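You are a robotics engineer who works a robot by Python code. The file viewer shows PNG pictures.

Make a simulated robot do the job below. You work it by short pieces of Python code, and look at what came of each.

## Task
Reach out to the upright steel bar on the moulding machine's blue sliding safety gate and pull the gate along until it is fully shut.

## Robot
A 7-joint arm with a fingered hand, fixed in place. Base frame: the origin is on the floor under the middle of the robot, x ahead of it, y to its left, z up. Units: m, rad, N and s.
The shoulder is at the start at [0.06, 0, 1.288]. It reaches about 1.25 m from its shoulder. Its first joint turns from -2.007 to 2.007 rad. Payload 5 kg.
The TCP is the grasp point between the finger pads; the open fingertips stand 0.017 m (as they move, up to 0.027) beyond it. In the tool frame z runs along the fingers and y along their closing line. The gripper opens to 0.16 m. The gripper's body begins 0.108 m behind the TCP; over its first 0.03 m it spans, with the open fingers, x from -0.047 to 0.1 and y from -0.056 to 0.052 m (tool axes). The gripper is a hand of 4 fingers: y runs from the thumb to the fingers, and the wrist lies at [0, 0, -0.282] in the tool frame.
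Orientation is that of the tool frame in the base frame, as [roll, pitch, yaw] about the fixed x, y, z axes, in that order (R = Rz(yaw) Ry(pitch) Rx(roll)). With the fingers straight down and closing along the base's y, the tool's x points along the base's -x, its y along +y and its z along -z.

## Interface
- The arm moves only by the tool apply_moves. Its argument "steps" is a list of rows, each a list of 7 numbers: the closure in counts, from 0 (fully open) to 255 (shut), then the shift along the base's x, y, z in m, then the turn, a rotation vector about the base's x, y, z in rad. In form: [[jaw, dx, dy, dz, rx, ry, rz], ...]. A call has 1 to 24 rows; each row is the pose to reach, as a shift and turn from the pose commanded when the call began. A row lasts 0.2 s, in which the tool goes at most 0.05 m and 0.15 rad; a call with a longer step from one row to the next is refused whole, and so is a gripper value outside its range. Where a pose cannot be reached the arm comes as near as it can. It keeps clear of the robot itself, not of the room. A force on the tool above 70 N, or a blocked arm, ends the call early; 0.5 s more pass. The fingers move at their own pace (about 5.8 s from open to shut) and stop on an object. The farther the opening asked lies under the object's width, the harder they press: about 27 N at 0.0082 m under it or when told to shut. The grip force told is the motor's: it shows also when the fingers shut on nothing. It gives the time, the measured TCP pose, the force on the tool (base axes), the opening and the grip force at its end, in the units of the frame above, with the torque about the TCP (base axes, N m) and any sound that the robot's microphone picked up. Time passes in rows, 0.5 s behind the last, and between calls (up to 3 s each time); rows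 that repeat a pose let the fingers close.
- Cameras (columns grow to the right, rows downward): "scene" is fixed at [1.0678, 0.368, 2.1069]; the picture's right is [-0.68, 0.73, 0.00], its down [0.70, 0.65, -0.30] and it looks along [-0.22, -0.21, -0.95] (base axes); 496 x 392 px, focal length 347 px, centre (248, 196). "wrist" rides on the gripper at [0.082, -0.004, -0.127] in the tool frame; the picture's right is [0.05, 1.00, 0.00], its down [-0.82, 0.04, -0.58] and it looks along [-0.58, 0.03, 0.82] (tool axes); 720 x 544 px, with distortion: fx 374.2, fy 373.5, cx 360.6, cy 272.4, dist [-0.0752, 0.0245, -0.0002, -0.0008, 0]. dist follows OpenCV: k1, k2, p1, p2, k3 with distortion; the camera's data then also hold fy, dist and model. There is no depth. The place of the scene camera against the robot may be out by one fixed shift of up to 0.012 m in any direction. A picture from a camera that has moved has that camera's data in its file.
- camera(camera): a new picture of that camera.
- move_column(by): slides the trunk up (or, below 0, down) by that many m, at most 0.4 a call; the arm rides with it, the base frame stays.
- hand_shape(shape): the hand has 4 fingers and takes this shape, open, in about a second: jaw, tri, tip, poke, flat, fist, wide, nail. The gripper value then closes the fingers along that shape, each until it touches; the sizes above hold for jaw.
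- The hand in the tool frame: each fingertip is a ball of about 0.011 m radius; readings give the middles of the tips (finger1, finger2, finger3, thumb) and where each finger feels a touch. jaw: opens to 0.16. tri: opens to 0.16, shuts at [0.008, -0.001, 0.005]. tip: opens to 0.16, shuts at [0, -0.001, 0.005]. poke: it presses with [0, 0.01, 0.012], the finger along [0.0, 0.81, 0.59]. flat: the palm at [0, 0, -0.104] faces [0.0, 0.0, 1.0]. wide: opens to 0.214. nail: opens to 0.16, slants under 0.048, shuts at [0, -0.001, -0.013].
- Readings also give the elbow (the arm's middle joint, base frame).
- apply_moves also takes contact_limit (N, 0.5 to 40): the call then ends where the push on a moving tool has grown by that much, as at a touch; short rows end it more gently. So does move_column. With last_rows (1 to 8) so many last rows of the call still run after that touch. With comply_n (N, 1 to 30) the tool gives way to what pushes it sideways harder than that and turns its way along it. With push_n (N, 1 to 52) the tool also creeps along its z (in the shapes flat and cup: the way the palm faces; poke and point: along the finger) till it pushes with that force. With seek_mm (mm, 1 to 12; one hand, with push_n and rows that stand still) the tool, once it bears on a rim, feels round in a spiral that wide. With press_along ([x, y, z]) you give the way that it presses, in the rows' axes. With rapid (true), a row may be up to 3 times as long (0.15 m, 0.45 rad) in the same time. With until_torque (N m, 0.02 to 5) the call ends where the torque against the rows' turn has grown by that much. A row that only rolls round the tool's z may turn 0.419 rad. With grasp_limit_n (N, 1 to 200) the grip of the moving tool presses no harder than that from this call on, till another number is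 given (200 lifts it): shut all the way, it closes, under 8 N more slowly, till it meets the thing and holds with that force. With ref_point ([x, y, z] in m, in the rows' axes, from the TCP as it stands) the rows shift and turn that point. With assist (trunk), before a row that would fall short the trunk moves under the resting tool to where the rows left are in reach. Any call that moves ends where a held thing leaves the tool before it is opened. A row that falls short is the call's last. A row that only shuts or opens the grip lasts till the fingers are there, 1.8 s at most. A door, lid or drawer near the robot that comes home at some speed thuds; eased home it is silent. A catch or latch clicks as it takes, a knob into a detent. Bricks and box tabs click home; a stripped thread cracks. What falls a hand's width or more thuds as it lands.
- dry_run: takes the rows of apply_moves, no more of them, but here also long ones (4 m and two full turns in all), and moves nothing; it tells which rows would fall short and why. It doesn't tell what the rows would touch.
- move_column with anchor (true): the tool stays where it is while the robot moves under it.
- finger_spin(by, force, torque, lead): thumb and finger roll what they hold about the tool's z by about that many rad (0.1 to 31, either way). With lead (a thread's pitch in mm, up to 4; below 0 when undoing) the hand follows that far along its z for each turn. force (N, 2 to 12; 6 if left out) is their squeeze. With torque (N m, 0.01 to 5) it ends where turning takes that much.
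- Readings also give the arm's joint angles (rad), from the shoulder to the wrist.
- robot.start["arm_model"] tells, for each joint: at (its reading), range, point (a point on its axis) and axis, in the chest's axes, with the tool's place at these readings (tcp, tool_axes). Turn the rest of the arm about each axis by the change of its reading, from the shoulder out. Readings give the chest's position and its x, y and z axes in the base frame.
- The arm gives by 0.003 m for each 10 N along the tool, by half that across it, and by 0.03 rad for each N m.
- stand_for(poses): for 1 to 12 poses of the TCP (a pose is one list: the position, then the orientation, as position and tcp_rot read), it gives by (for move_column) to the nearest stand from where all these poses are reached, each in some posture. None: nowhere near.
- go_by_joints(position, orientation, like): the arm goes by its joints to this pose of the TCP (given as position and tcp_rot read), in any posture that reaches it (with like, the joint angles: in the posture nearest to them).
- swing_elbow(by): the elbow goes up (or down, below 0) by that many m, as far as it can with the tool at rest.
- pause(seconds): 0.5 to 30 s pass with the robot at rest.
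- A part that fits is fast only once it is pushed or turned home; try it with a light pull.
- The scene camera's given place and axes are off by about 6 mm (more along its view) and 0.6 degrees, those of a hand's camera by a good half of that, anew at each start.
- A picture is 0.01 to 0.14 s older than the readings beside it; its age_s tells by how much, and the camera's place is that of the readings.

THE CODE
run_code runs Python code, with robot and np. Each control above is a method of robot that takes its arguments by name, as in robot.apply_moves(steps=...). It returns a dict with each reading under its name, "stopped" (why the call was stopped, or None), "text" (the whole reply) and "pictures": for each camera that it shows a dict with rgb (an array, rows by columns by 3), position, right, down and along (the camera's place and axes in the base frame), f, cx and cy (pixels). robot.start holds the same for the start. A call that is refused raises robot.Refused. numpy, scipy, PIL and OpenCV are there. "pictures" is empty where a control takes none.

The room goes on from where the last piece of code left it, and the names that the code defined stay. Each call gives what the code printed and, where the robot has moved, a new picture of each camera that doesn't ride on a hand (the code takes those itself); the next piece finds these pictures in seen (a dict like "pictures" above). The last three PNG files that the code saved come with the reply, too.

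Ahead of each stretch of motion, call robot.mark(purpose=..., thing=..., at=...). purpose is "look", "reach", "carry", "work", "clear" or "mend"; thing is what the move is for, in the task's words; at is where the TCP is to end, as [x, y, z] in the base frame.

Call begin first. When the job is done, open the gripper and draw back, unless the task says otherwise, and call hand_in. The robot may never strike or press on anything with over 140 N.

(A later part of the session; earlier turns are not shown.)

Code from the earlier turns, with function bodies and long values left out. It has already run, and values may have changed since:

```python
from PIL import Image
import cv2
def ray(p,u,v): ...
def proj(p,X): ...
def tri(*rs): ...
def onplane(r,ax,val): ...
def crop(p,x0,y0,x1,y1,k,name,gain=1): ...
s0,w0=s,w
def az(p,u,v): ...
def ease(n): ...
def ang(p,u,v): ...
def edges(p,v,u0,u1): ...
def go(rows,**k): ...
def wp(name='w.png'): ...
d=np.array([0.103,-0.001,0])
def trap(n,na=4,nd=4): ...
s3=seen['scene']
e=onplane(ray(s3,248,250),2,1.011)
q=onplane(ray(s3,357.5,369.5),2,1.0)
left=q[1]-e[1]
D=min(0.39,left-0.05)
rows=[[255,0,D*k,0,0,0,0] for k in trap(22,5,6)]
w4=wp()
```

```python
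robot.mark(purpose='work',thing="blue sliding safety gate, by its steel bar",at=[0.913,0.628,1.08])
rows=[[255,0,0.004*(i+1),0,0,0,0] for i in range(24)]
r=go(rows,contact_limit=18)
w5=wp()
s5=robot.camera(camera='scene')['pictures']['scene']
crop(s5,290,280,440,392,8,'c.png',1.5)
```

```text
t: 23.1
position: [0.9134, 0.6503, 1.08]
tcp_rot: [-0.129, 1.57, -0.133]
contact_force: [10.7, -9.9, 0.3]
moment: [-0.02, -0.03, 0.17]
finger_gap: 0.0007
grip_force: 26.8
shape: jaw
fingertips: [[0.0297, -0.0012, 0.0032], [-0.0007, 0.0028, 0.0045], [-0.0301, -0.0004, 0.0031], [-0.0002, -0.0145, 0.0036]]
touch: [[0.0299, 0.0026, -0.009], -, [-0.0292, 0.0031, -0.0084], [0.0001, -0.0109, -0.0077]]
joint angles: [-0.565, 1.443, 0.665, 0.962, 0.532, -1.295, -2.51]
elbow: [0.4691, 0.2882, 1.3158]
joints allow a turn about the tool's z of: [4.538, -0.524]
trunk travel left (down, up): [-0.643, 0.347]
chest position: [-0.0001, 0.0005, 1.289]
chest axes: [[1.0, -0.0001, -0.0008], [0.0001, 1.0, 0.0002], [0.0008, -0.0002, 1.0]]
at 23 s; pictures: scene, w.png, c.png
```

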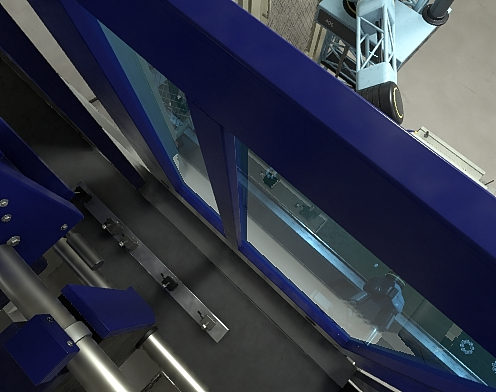

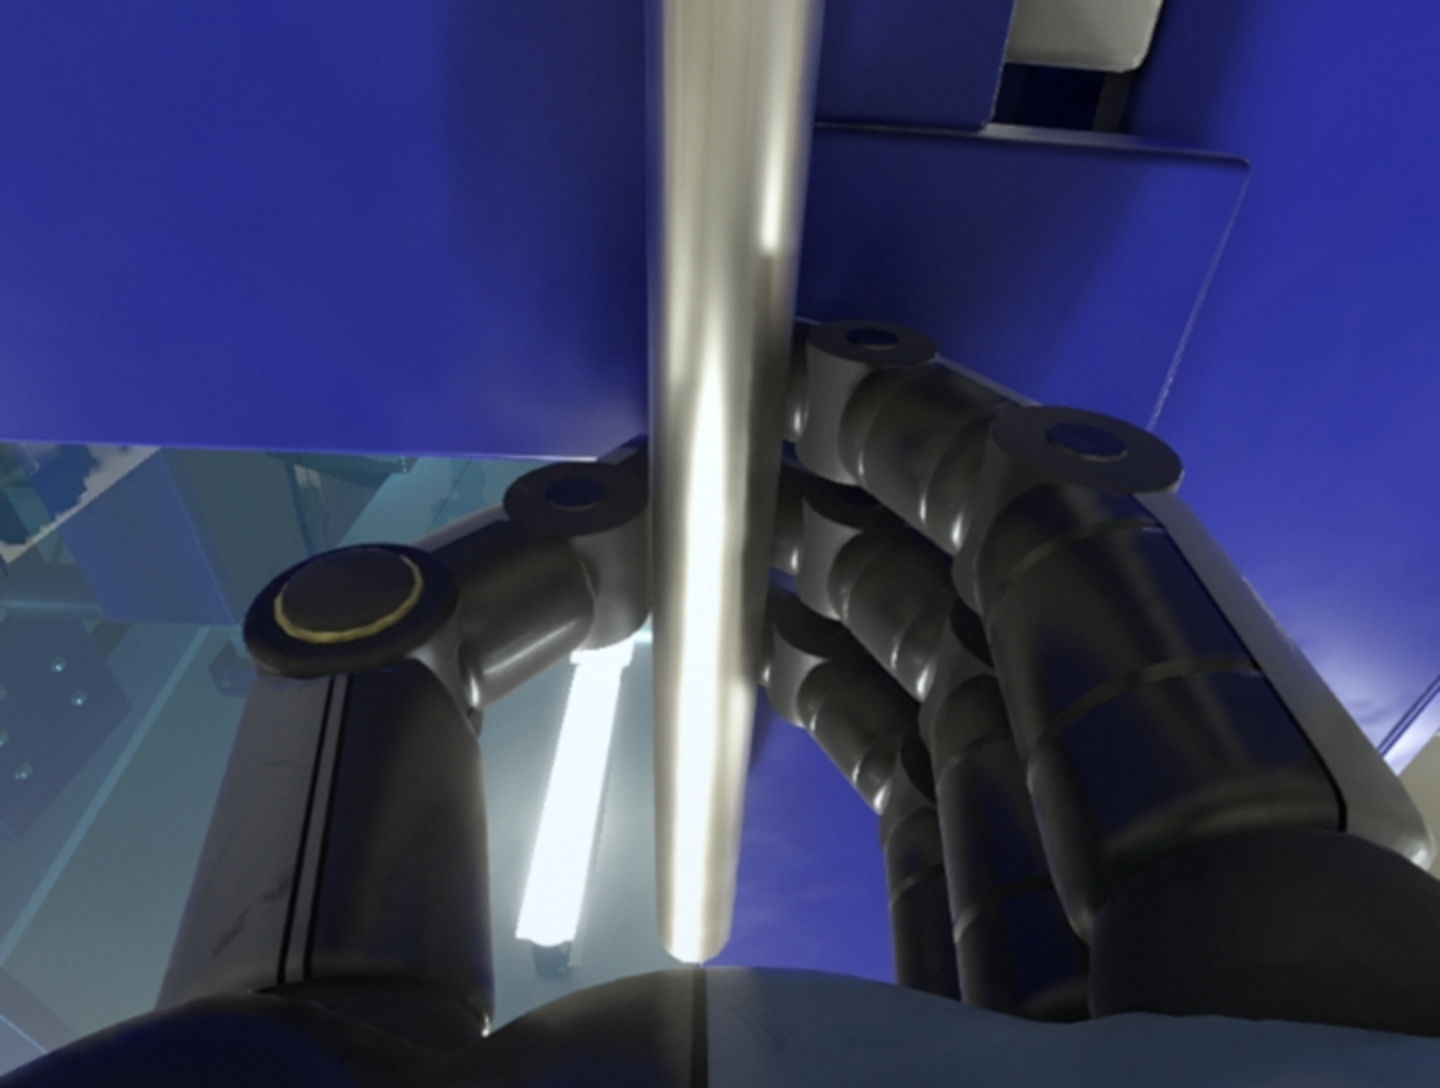

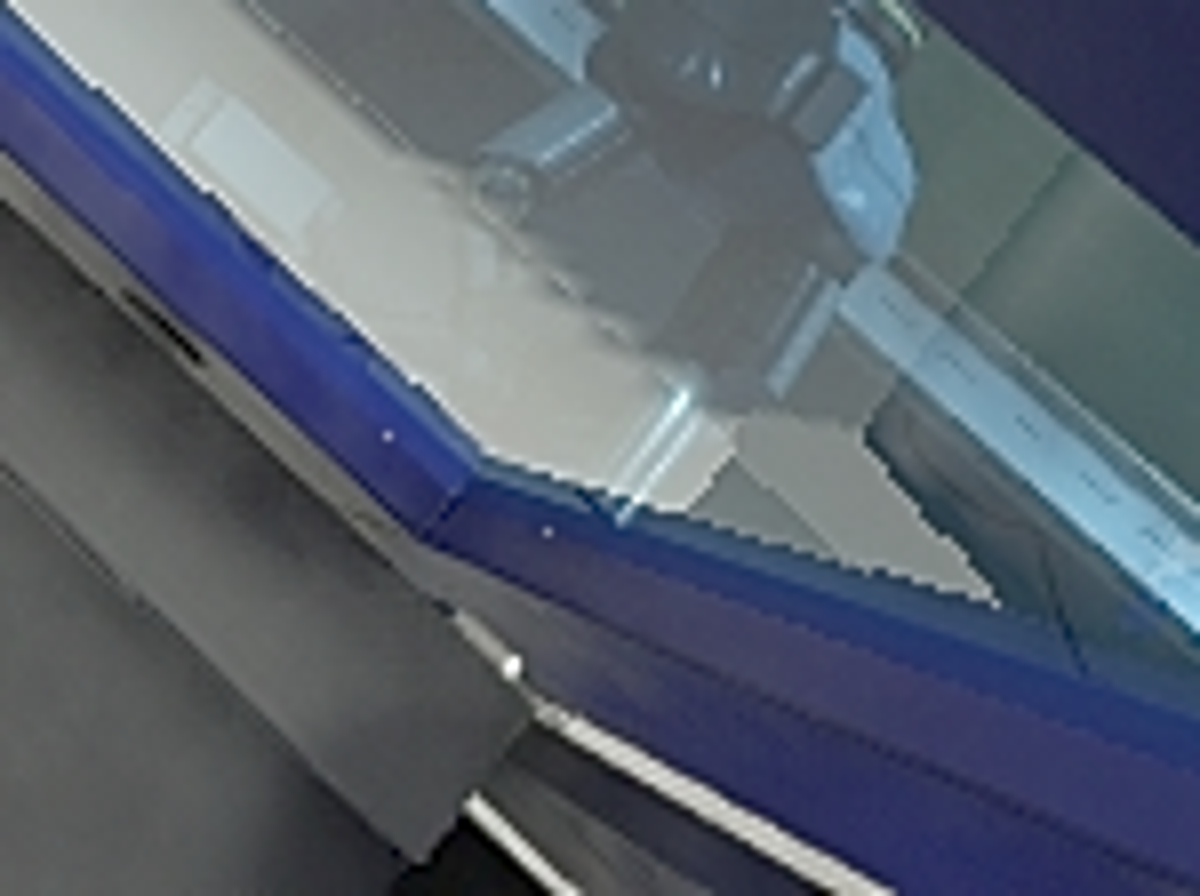

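```python
for z in (0.9,0.93,0.96): print(onplane(ray(s0,290+620/9,280+700/9),2,z))
rows=[[255,0.0,0.003*(i+1),0.0,0.0,0.0,0.0] for i in range(24)]
t=robot.dry_run(steps=rows)['text'];print(t)
if t.startswith('every row'):
    robot.mark(purpose='work',thing="blue sliding safety gate, by its steel bar",at=[0.913,0.68,1.08])
    r=go(rows,contact_limit=18);print(r['stopped'])
    w6=wp()
    s6=robot.camera(camera='scene')['pictures']['scene']
    crop(s6,290,280,440,392,8,'c.png',1.5)
```

```text
[0.9415 0.7308 0.9   ]
[0.9447 0.7218 0.93  ]
[0.9478 0.7128 0.96  ]
every row is in reach
fingertips at the last pose, as now bent (base frame): [[0.91, 0.728, 1.051], [0.912, 0.731, 1.081], [0.91, 0.728, 1.111], [0.91, 0.713, 1.081]]
t: 25.4
position: [0.9169, 0.6612, 1.0797]
tcp_rot: [0.052, 1.566, 0.051]
contact_force: [4.7, -12.6, 1.9]
moment: [0.0, 0.03, 0.25]
finger_gap: 0.0002
grip_force: 27.0
shape: jaw
fingertips: [[0.0293, -0.0052, 0.0003], [-0.0006, 0.0041, 0.0048], [-0.0302, -0.0047, 0.001], [-0.0001, -0.0138, 0.0021]]
touch: [[0.03, 0.0014, -0.0127], -, [-0.0299, 0.0005, -0.0123], [-0.0006, -0.0161, -0.0195]]
joint angles: [-0.586, 1.463, 0.656, 0.902, 0.543, -1.267, -2.524]
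elbow: [0.4615, 0.2958, 1.3096]
joints allow a turn about the tool's z of: [4.712, -0.524]
trunk travel left (down, up): [-0.643, 0.347]
chest position: [0.0001, 0.0001, 1.2884]
chest axes: [[1.0, 0.0016, -0.0001], [-0.0016, 1.0, 0.0004], [0.0001, -0.0004, 1.0]]
heard: thud
stopped in row 9: the force on the tool changed by as much as was asked; the commanded pose now lies on the row's line, as far along as the tool got
stopped in row 9: the force on the tool changed by as much as was asked; the commanded pose now lies on the row's line, as far along as the tool got
at 25 s; pictures: scene, w.png, c.png
```

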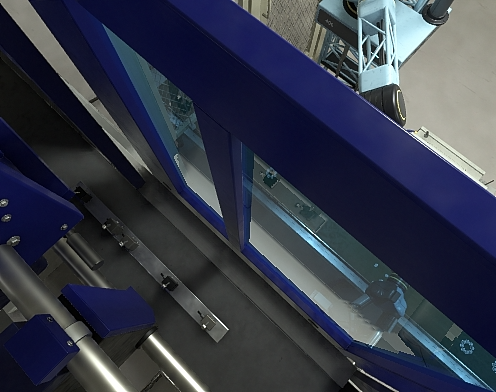

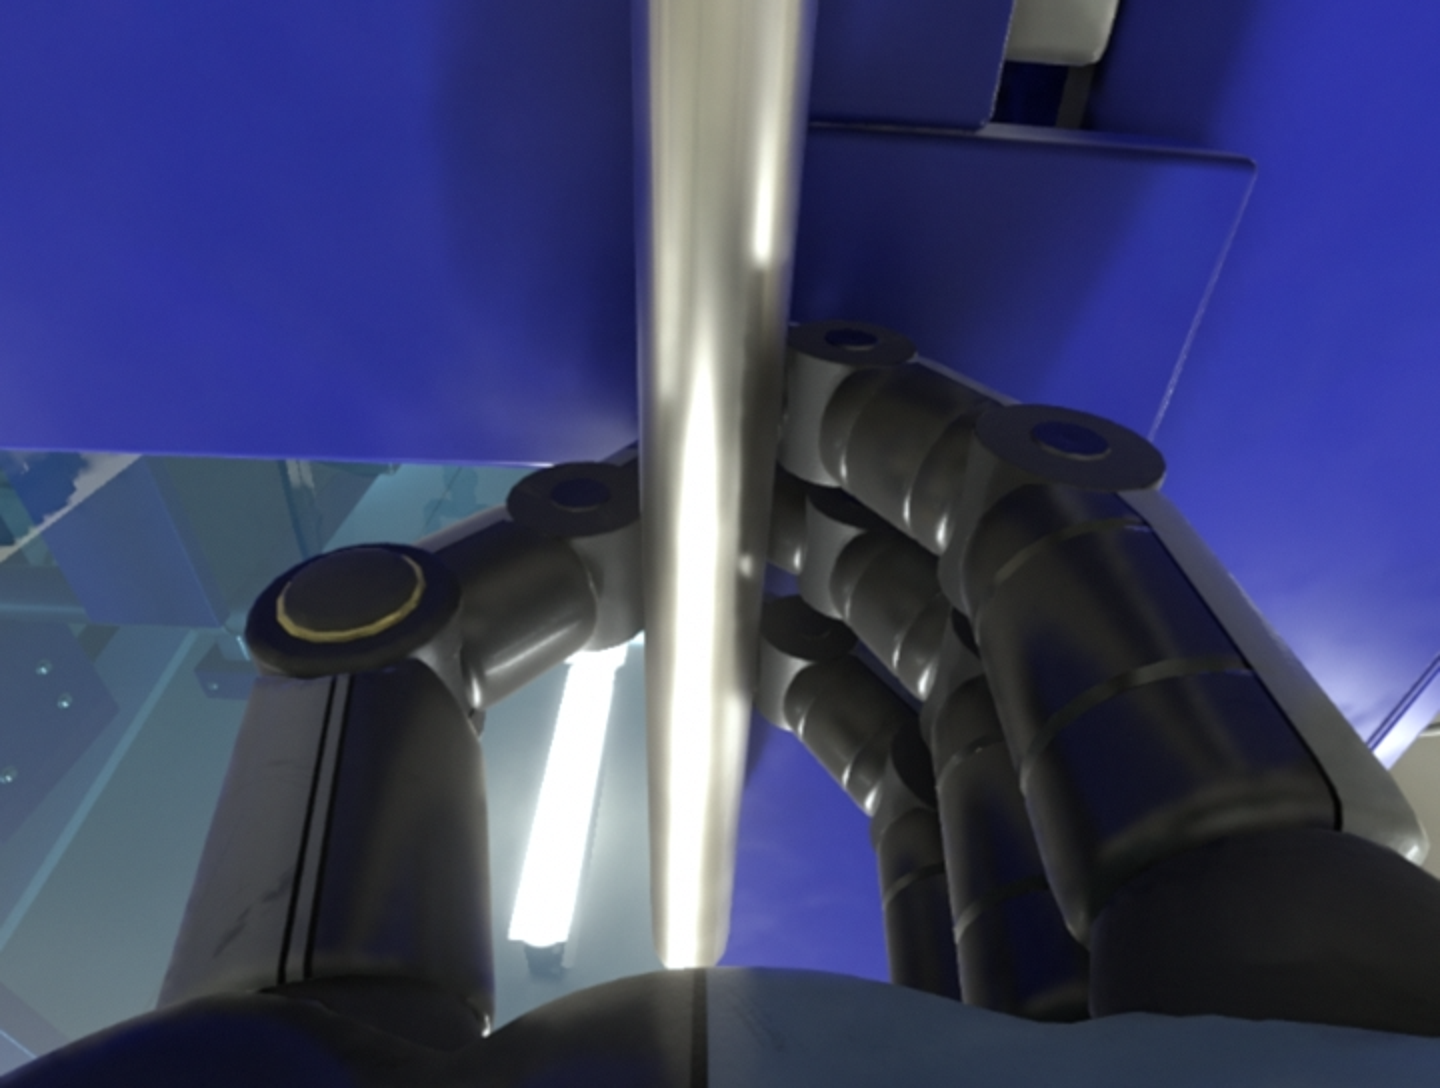

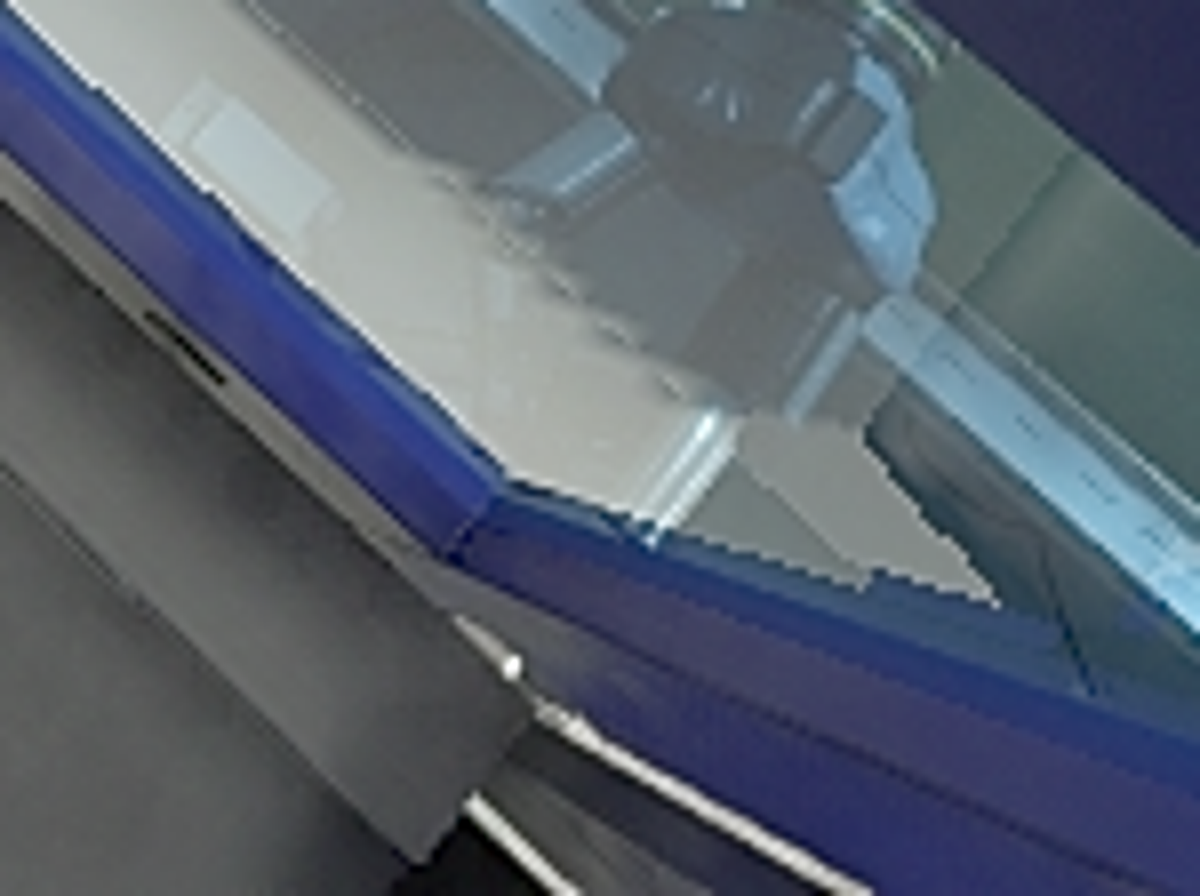

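```python
print('sill end',tri(ray(w5,569,34),ray(w6,550,31)),onplane(ray(w6,550,31),0,0.975),onplane(ray(w6,550,31),0,0.985))
print('lead edge',onplane(ray(w6,627,81),0,0.944),'lower edge',onplane(ray(w6,495,62),0,0.944))
for x in (0.975,0.985,0.995): print('post edge',onplane(ray(w6,545,55),0,x),onplane(ray(w4,700,125),0,x))
crop(w6,440,0,720,200,5,'a.png',1.8)
crop(s0,330,335,385,392,18,'b.png',1.2)
crop(w0,560,100,720,300,6,'c.png',1.4)
```

```text
sill end (array([0.9746, 0.7374, 0.9985]), [np.float64(0.00035862337016460955), np.float64(0.00035862337016439737)]) [0.975  0.7375 0.9981] [0.985  0.7419 0.9982]
lead edge [0.944  0.759  1.0116] lower edge [0.944  0.7067 1.0092]
post edge [0.975  0.7382 1.0072] [0.975  0.7215 1.0304]
post edge [0.985  0.7426 1.0077] [0.985  0.7306 1.0322]
post edge [0.995  0.747  1.0083] [0.995  0.7398 1.0339]
at 25 s; pictures: a.png, b.png, c.png
```

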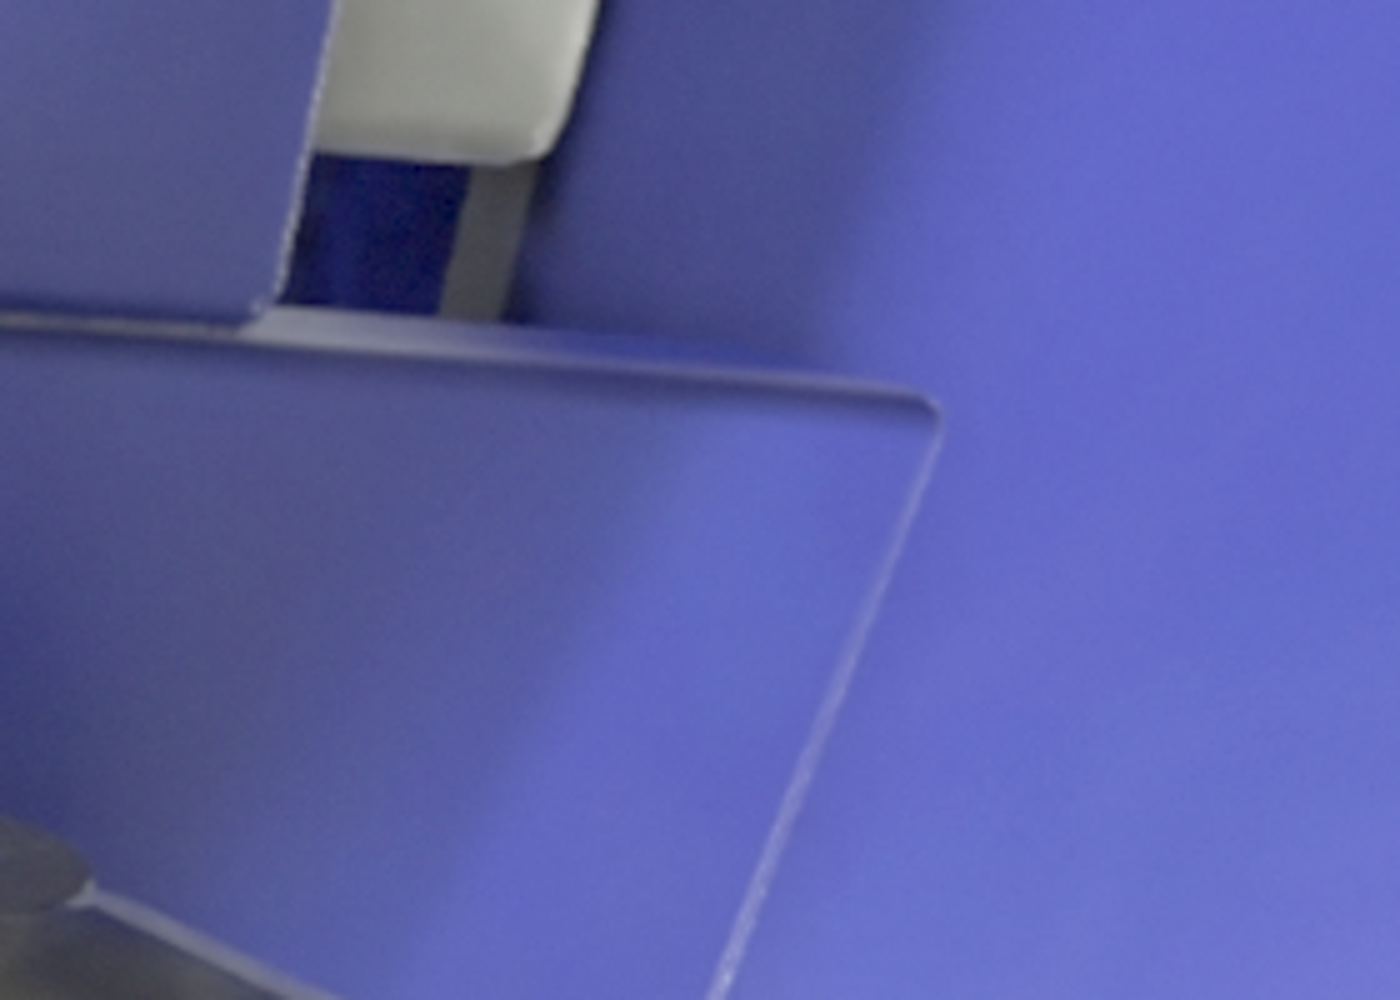

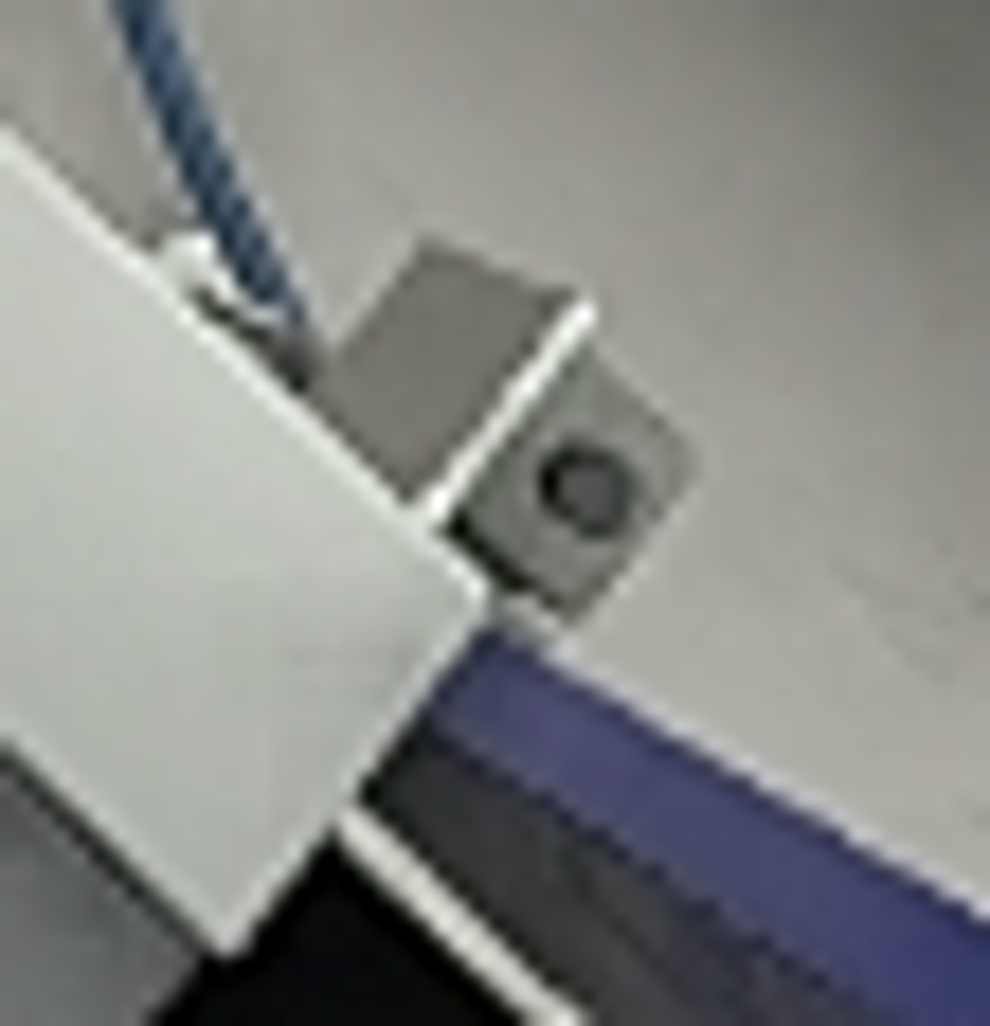

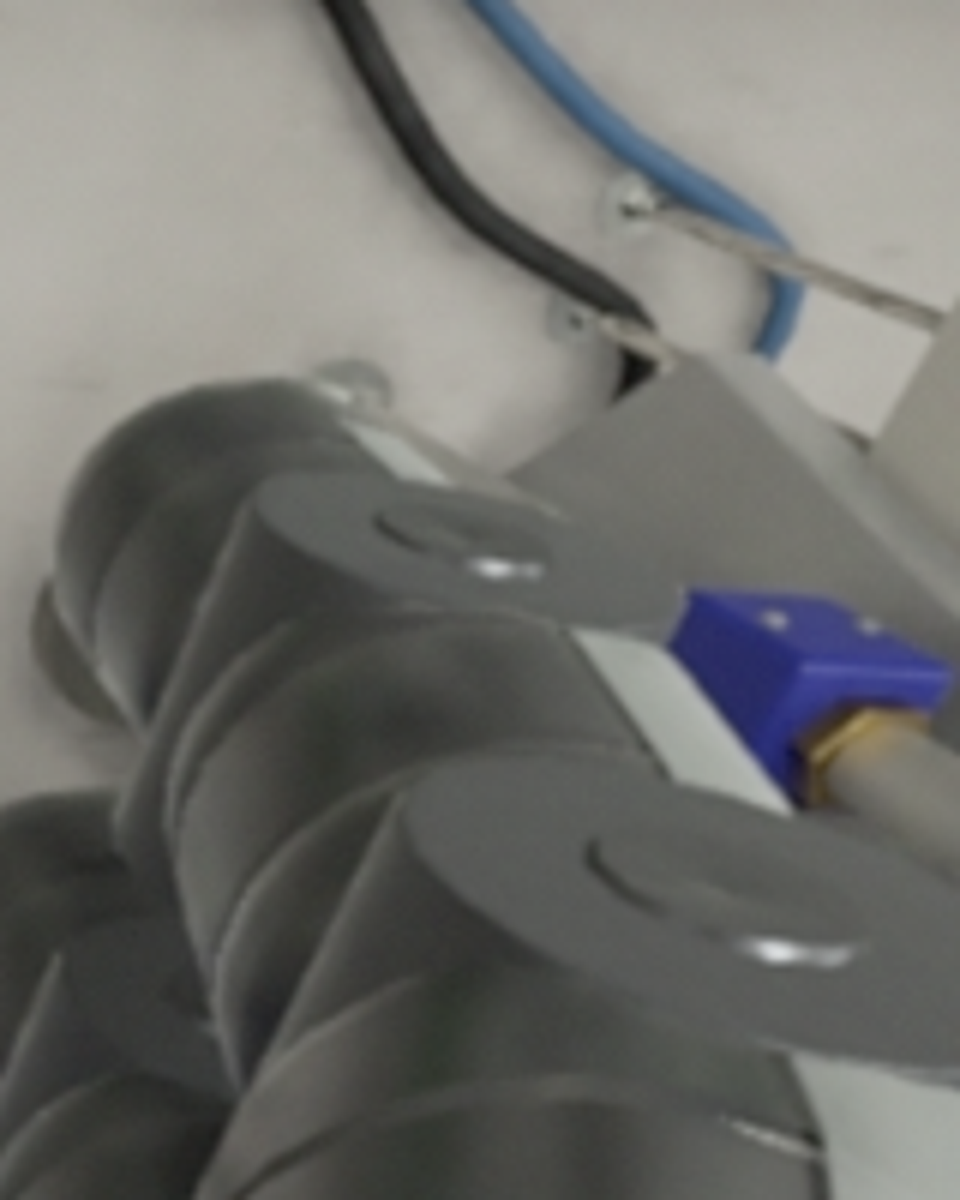

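```python
robot.mark(purpose='clear',thing="upright steel bar on the blue sliding safety gate",at=[0.755,0.662,1.08])
rows=[[105,-0.005*e,-0.003*e,0,0,0,0] for e in ease(12)]
rows+=[[105,-0.005-0.155*e,-0.003,0,0,0,0] for e in ease(10)]
r=go(rows)
w7=wp()
s7=robot.camera(camera='scene')['pictures']['scene']
crop(s7,290,280,440,392,8,'c.png',1.5)
g=lambda p:cv2.cvtColor(p['rgb'][90:250,150:260],cv2.COLOR_RGB2GRAY).astype(np.float32)
print('gate shift px',cv2.phaseCorrelate(g(s6),g(s7)),'vs earlier',cv2.phaseCorrelate(g(s5),g(s6)))
for p in (s5,s6,s7): print(p['rgb'][170,236:252,1])
```

```text
t: 33.1
position: [0.7549, 0.6609, 1.0799]
tcp_rot: [-0.235, 1.566, -0.238]
contact_force: [-0.3, -0.2, -0.2]
moment: [-0.02, -0.01, -0.02]
finger_gap: 0.0936
grip_force: 0.1
shape: jaw
fingertips: [[0.03, 0.0571, 0.0051], [0.0001, 0.057, 0.0056], [-0.0302, 0.0572, 0.0054], [0.0002, -0.0606, 0.0048]]
joint angles: [-0.606, 1.339, 0.696, 1.335, 0.592, -1.602, -2.405]
elbow: [0.4501, 0.3043, 1.3715]
joints allow a turn about the tool's z of: [3.665, -0.698]
trunk travel left (down, up): [-0.643, 0.347]
chest position: [0.0005, -0.0007, 1.2901]
chest axes: [[1.0, 0.0, -0.0001], [0.0, 1.0, -0.0005], [0.0001, 0.0005, 1.0]]
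gate shift px ((0.011859664571012729, 0.004180611938068068), 1.0089476882417996) vs earlier ((0.32723090316510195, -0.020380315146269368), 0.6978826409578324)
[62 40 36 39 59 57 32 34 34 34 33 28 79 71 69 70]
[35 36 35 37 37 39 48 37 40 36 38 35 38 38 37 36]
[36 37 38 39 40 40 40 40 42 38 39 36 36 39 38 36]
at 33 s; pictures: scene, w.png, c.png
```

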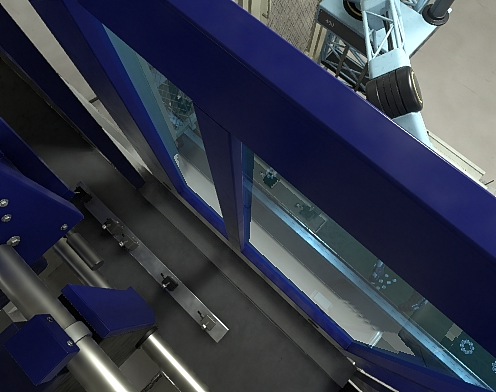

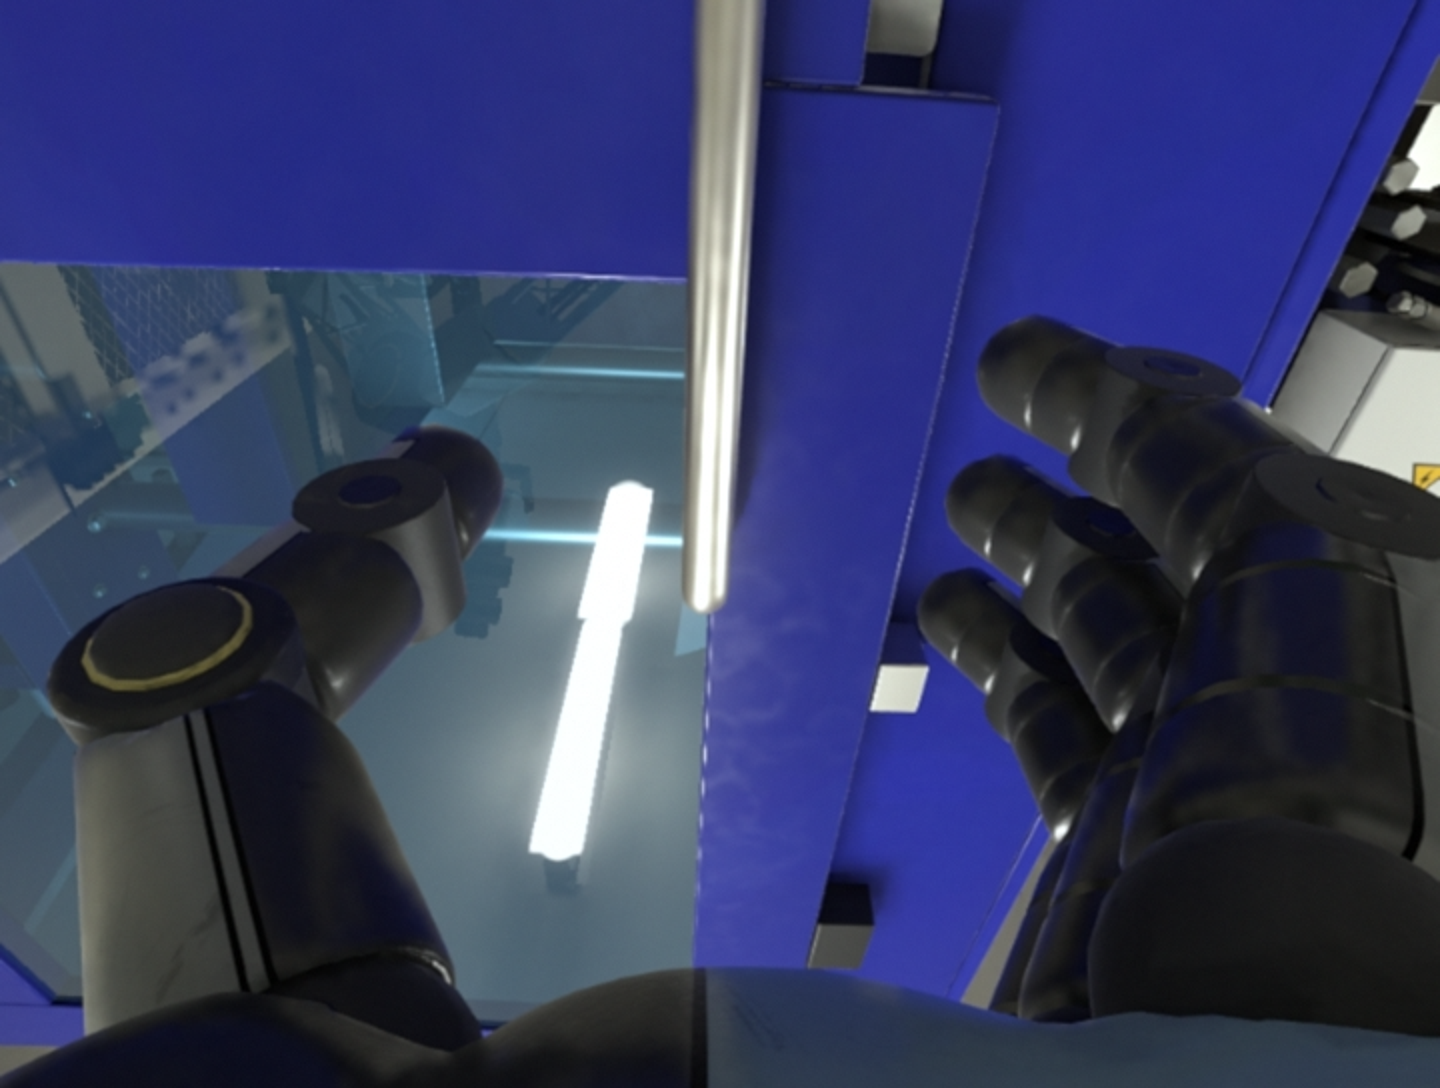

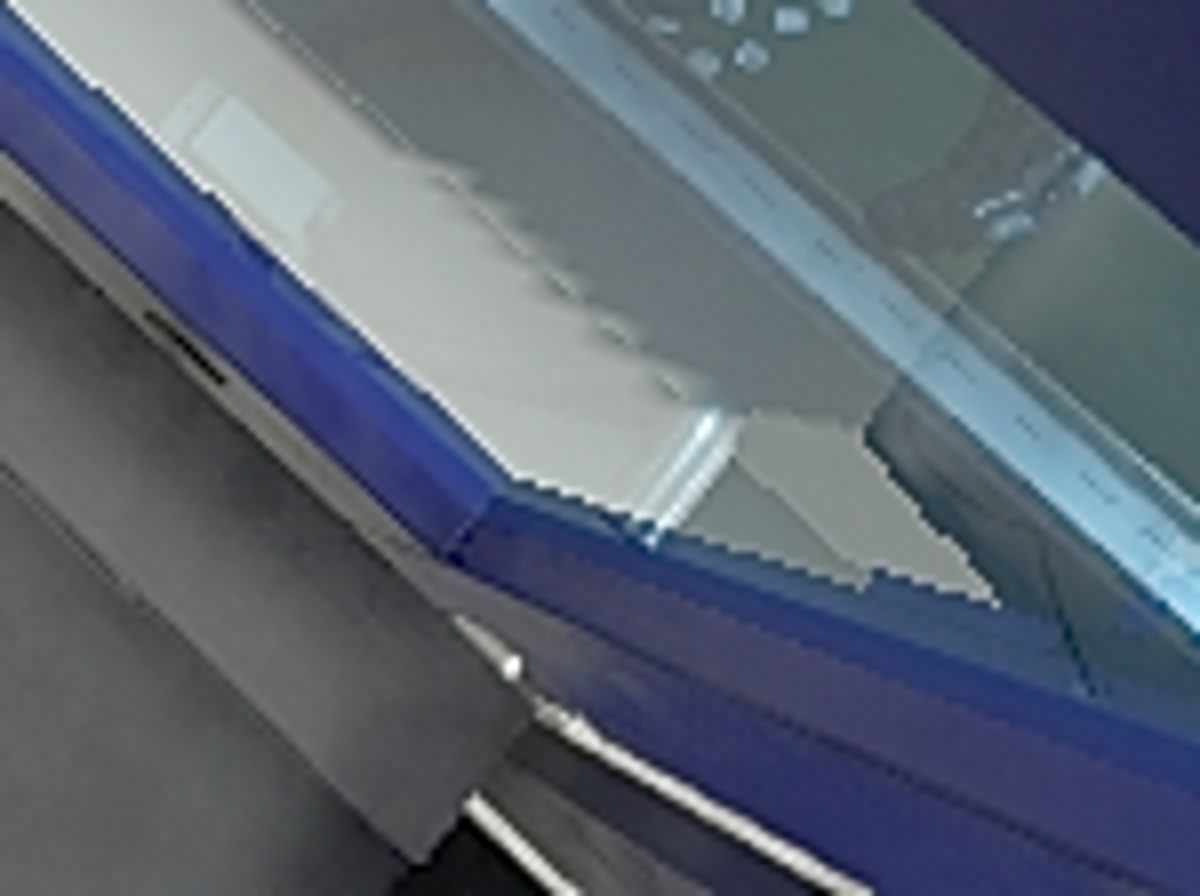

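```python
crop(w7,380,290,500,490,6,'a.png',1.5)
```

```text
at 33 s; pictures: a.png
```

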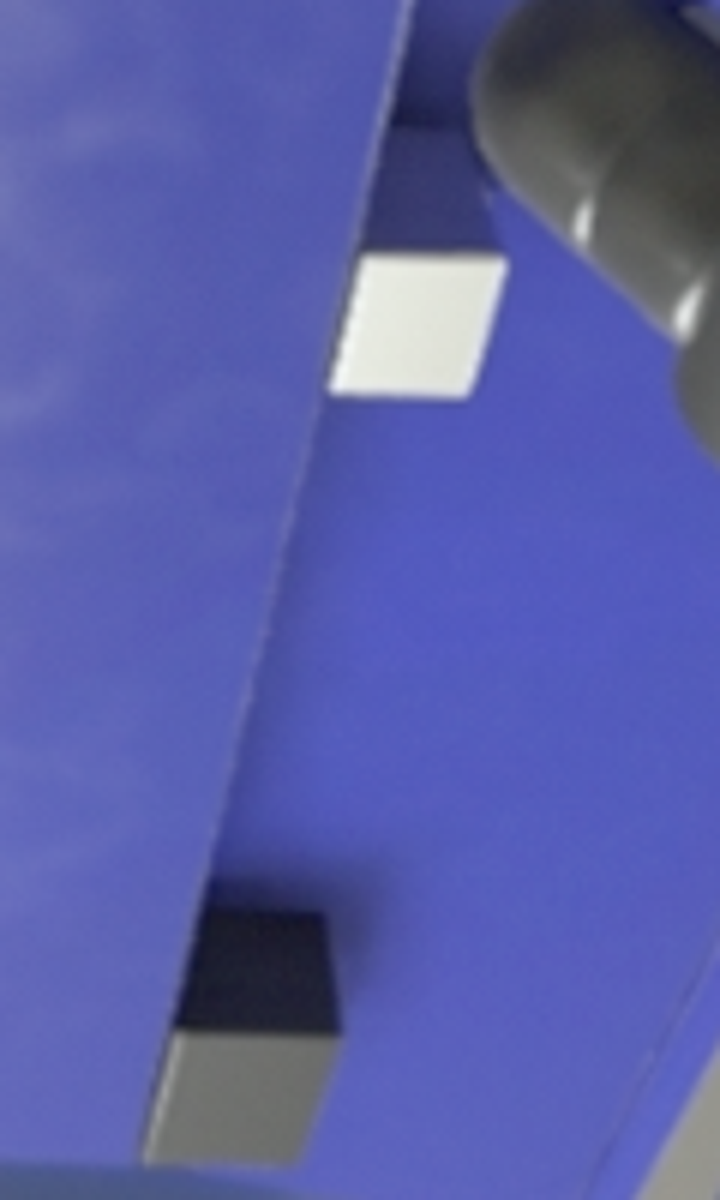

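Request:
hand_in()

```text
Handed in.
```

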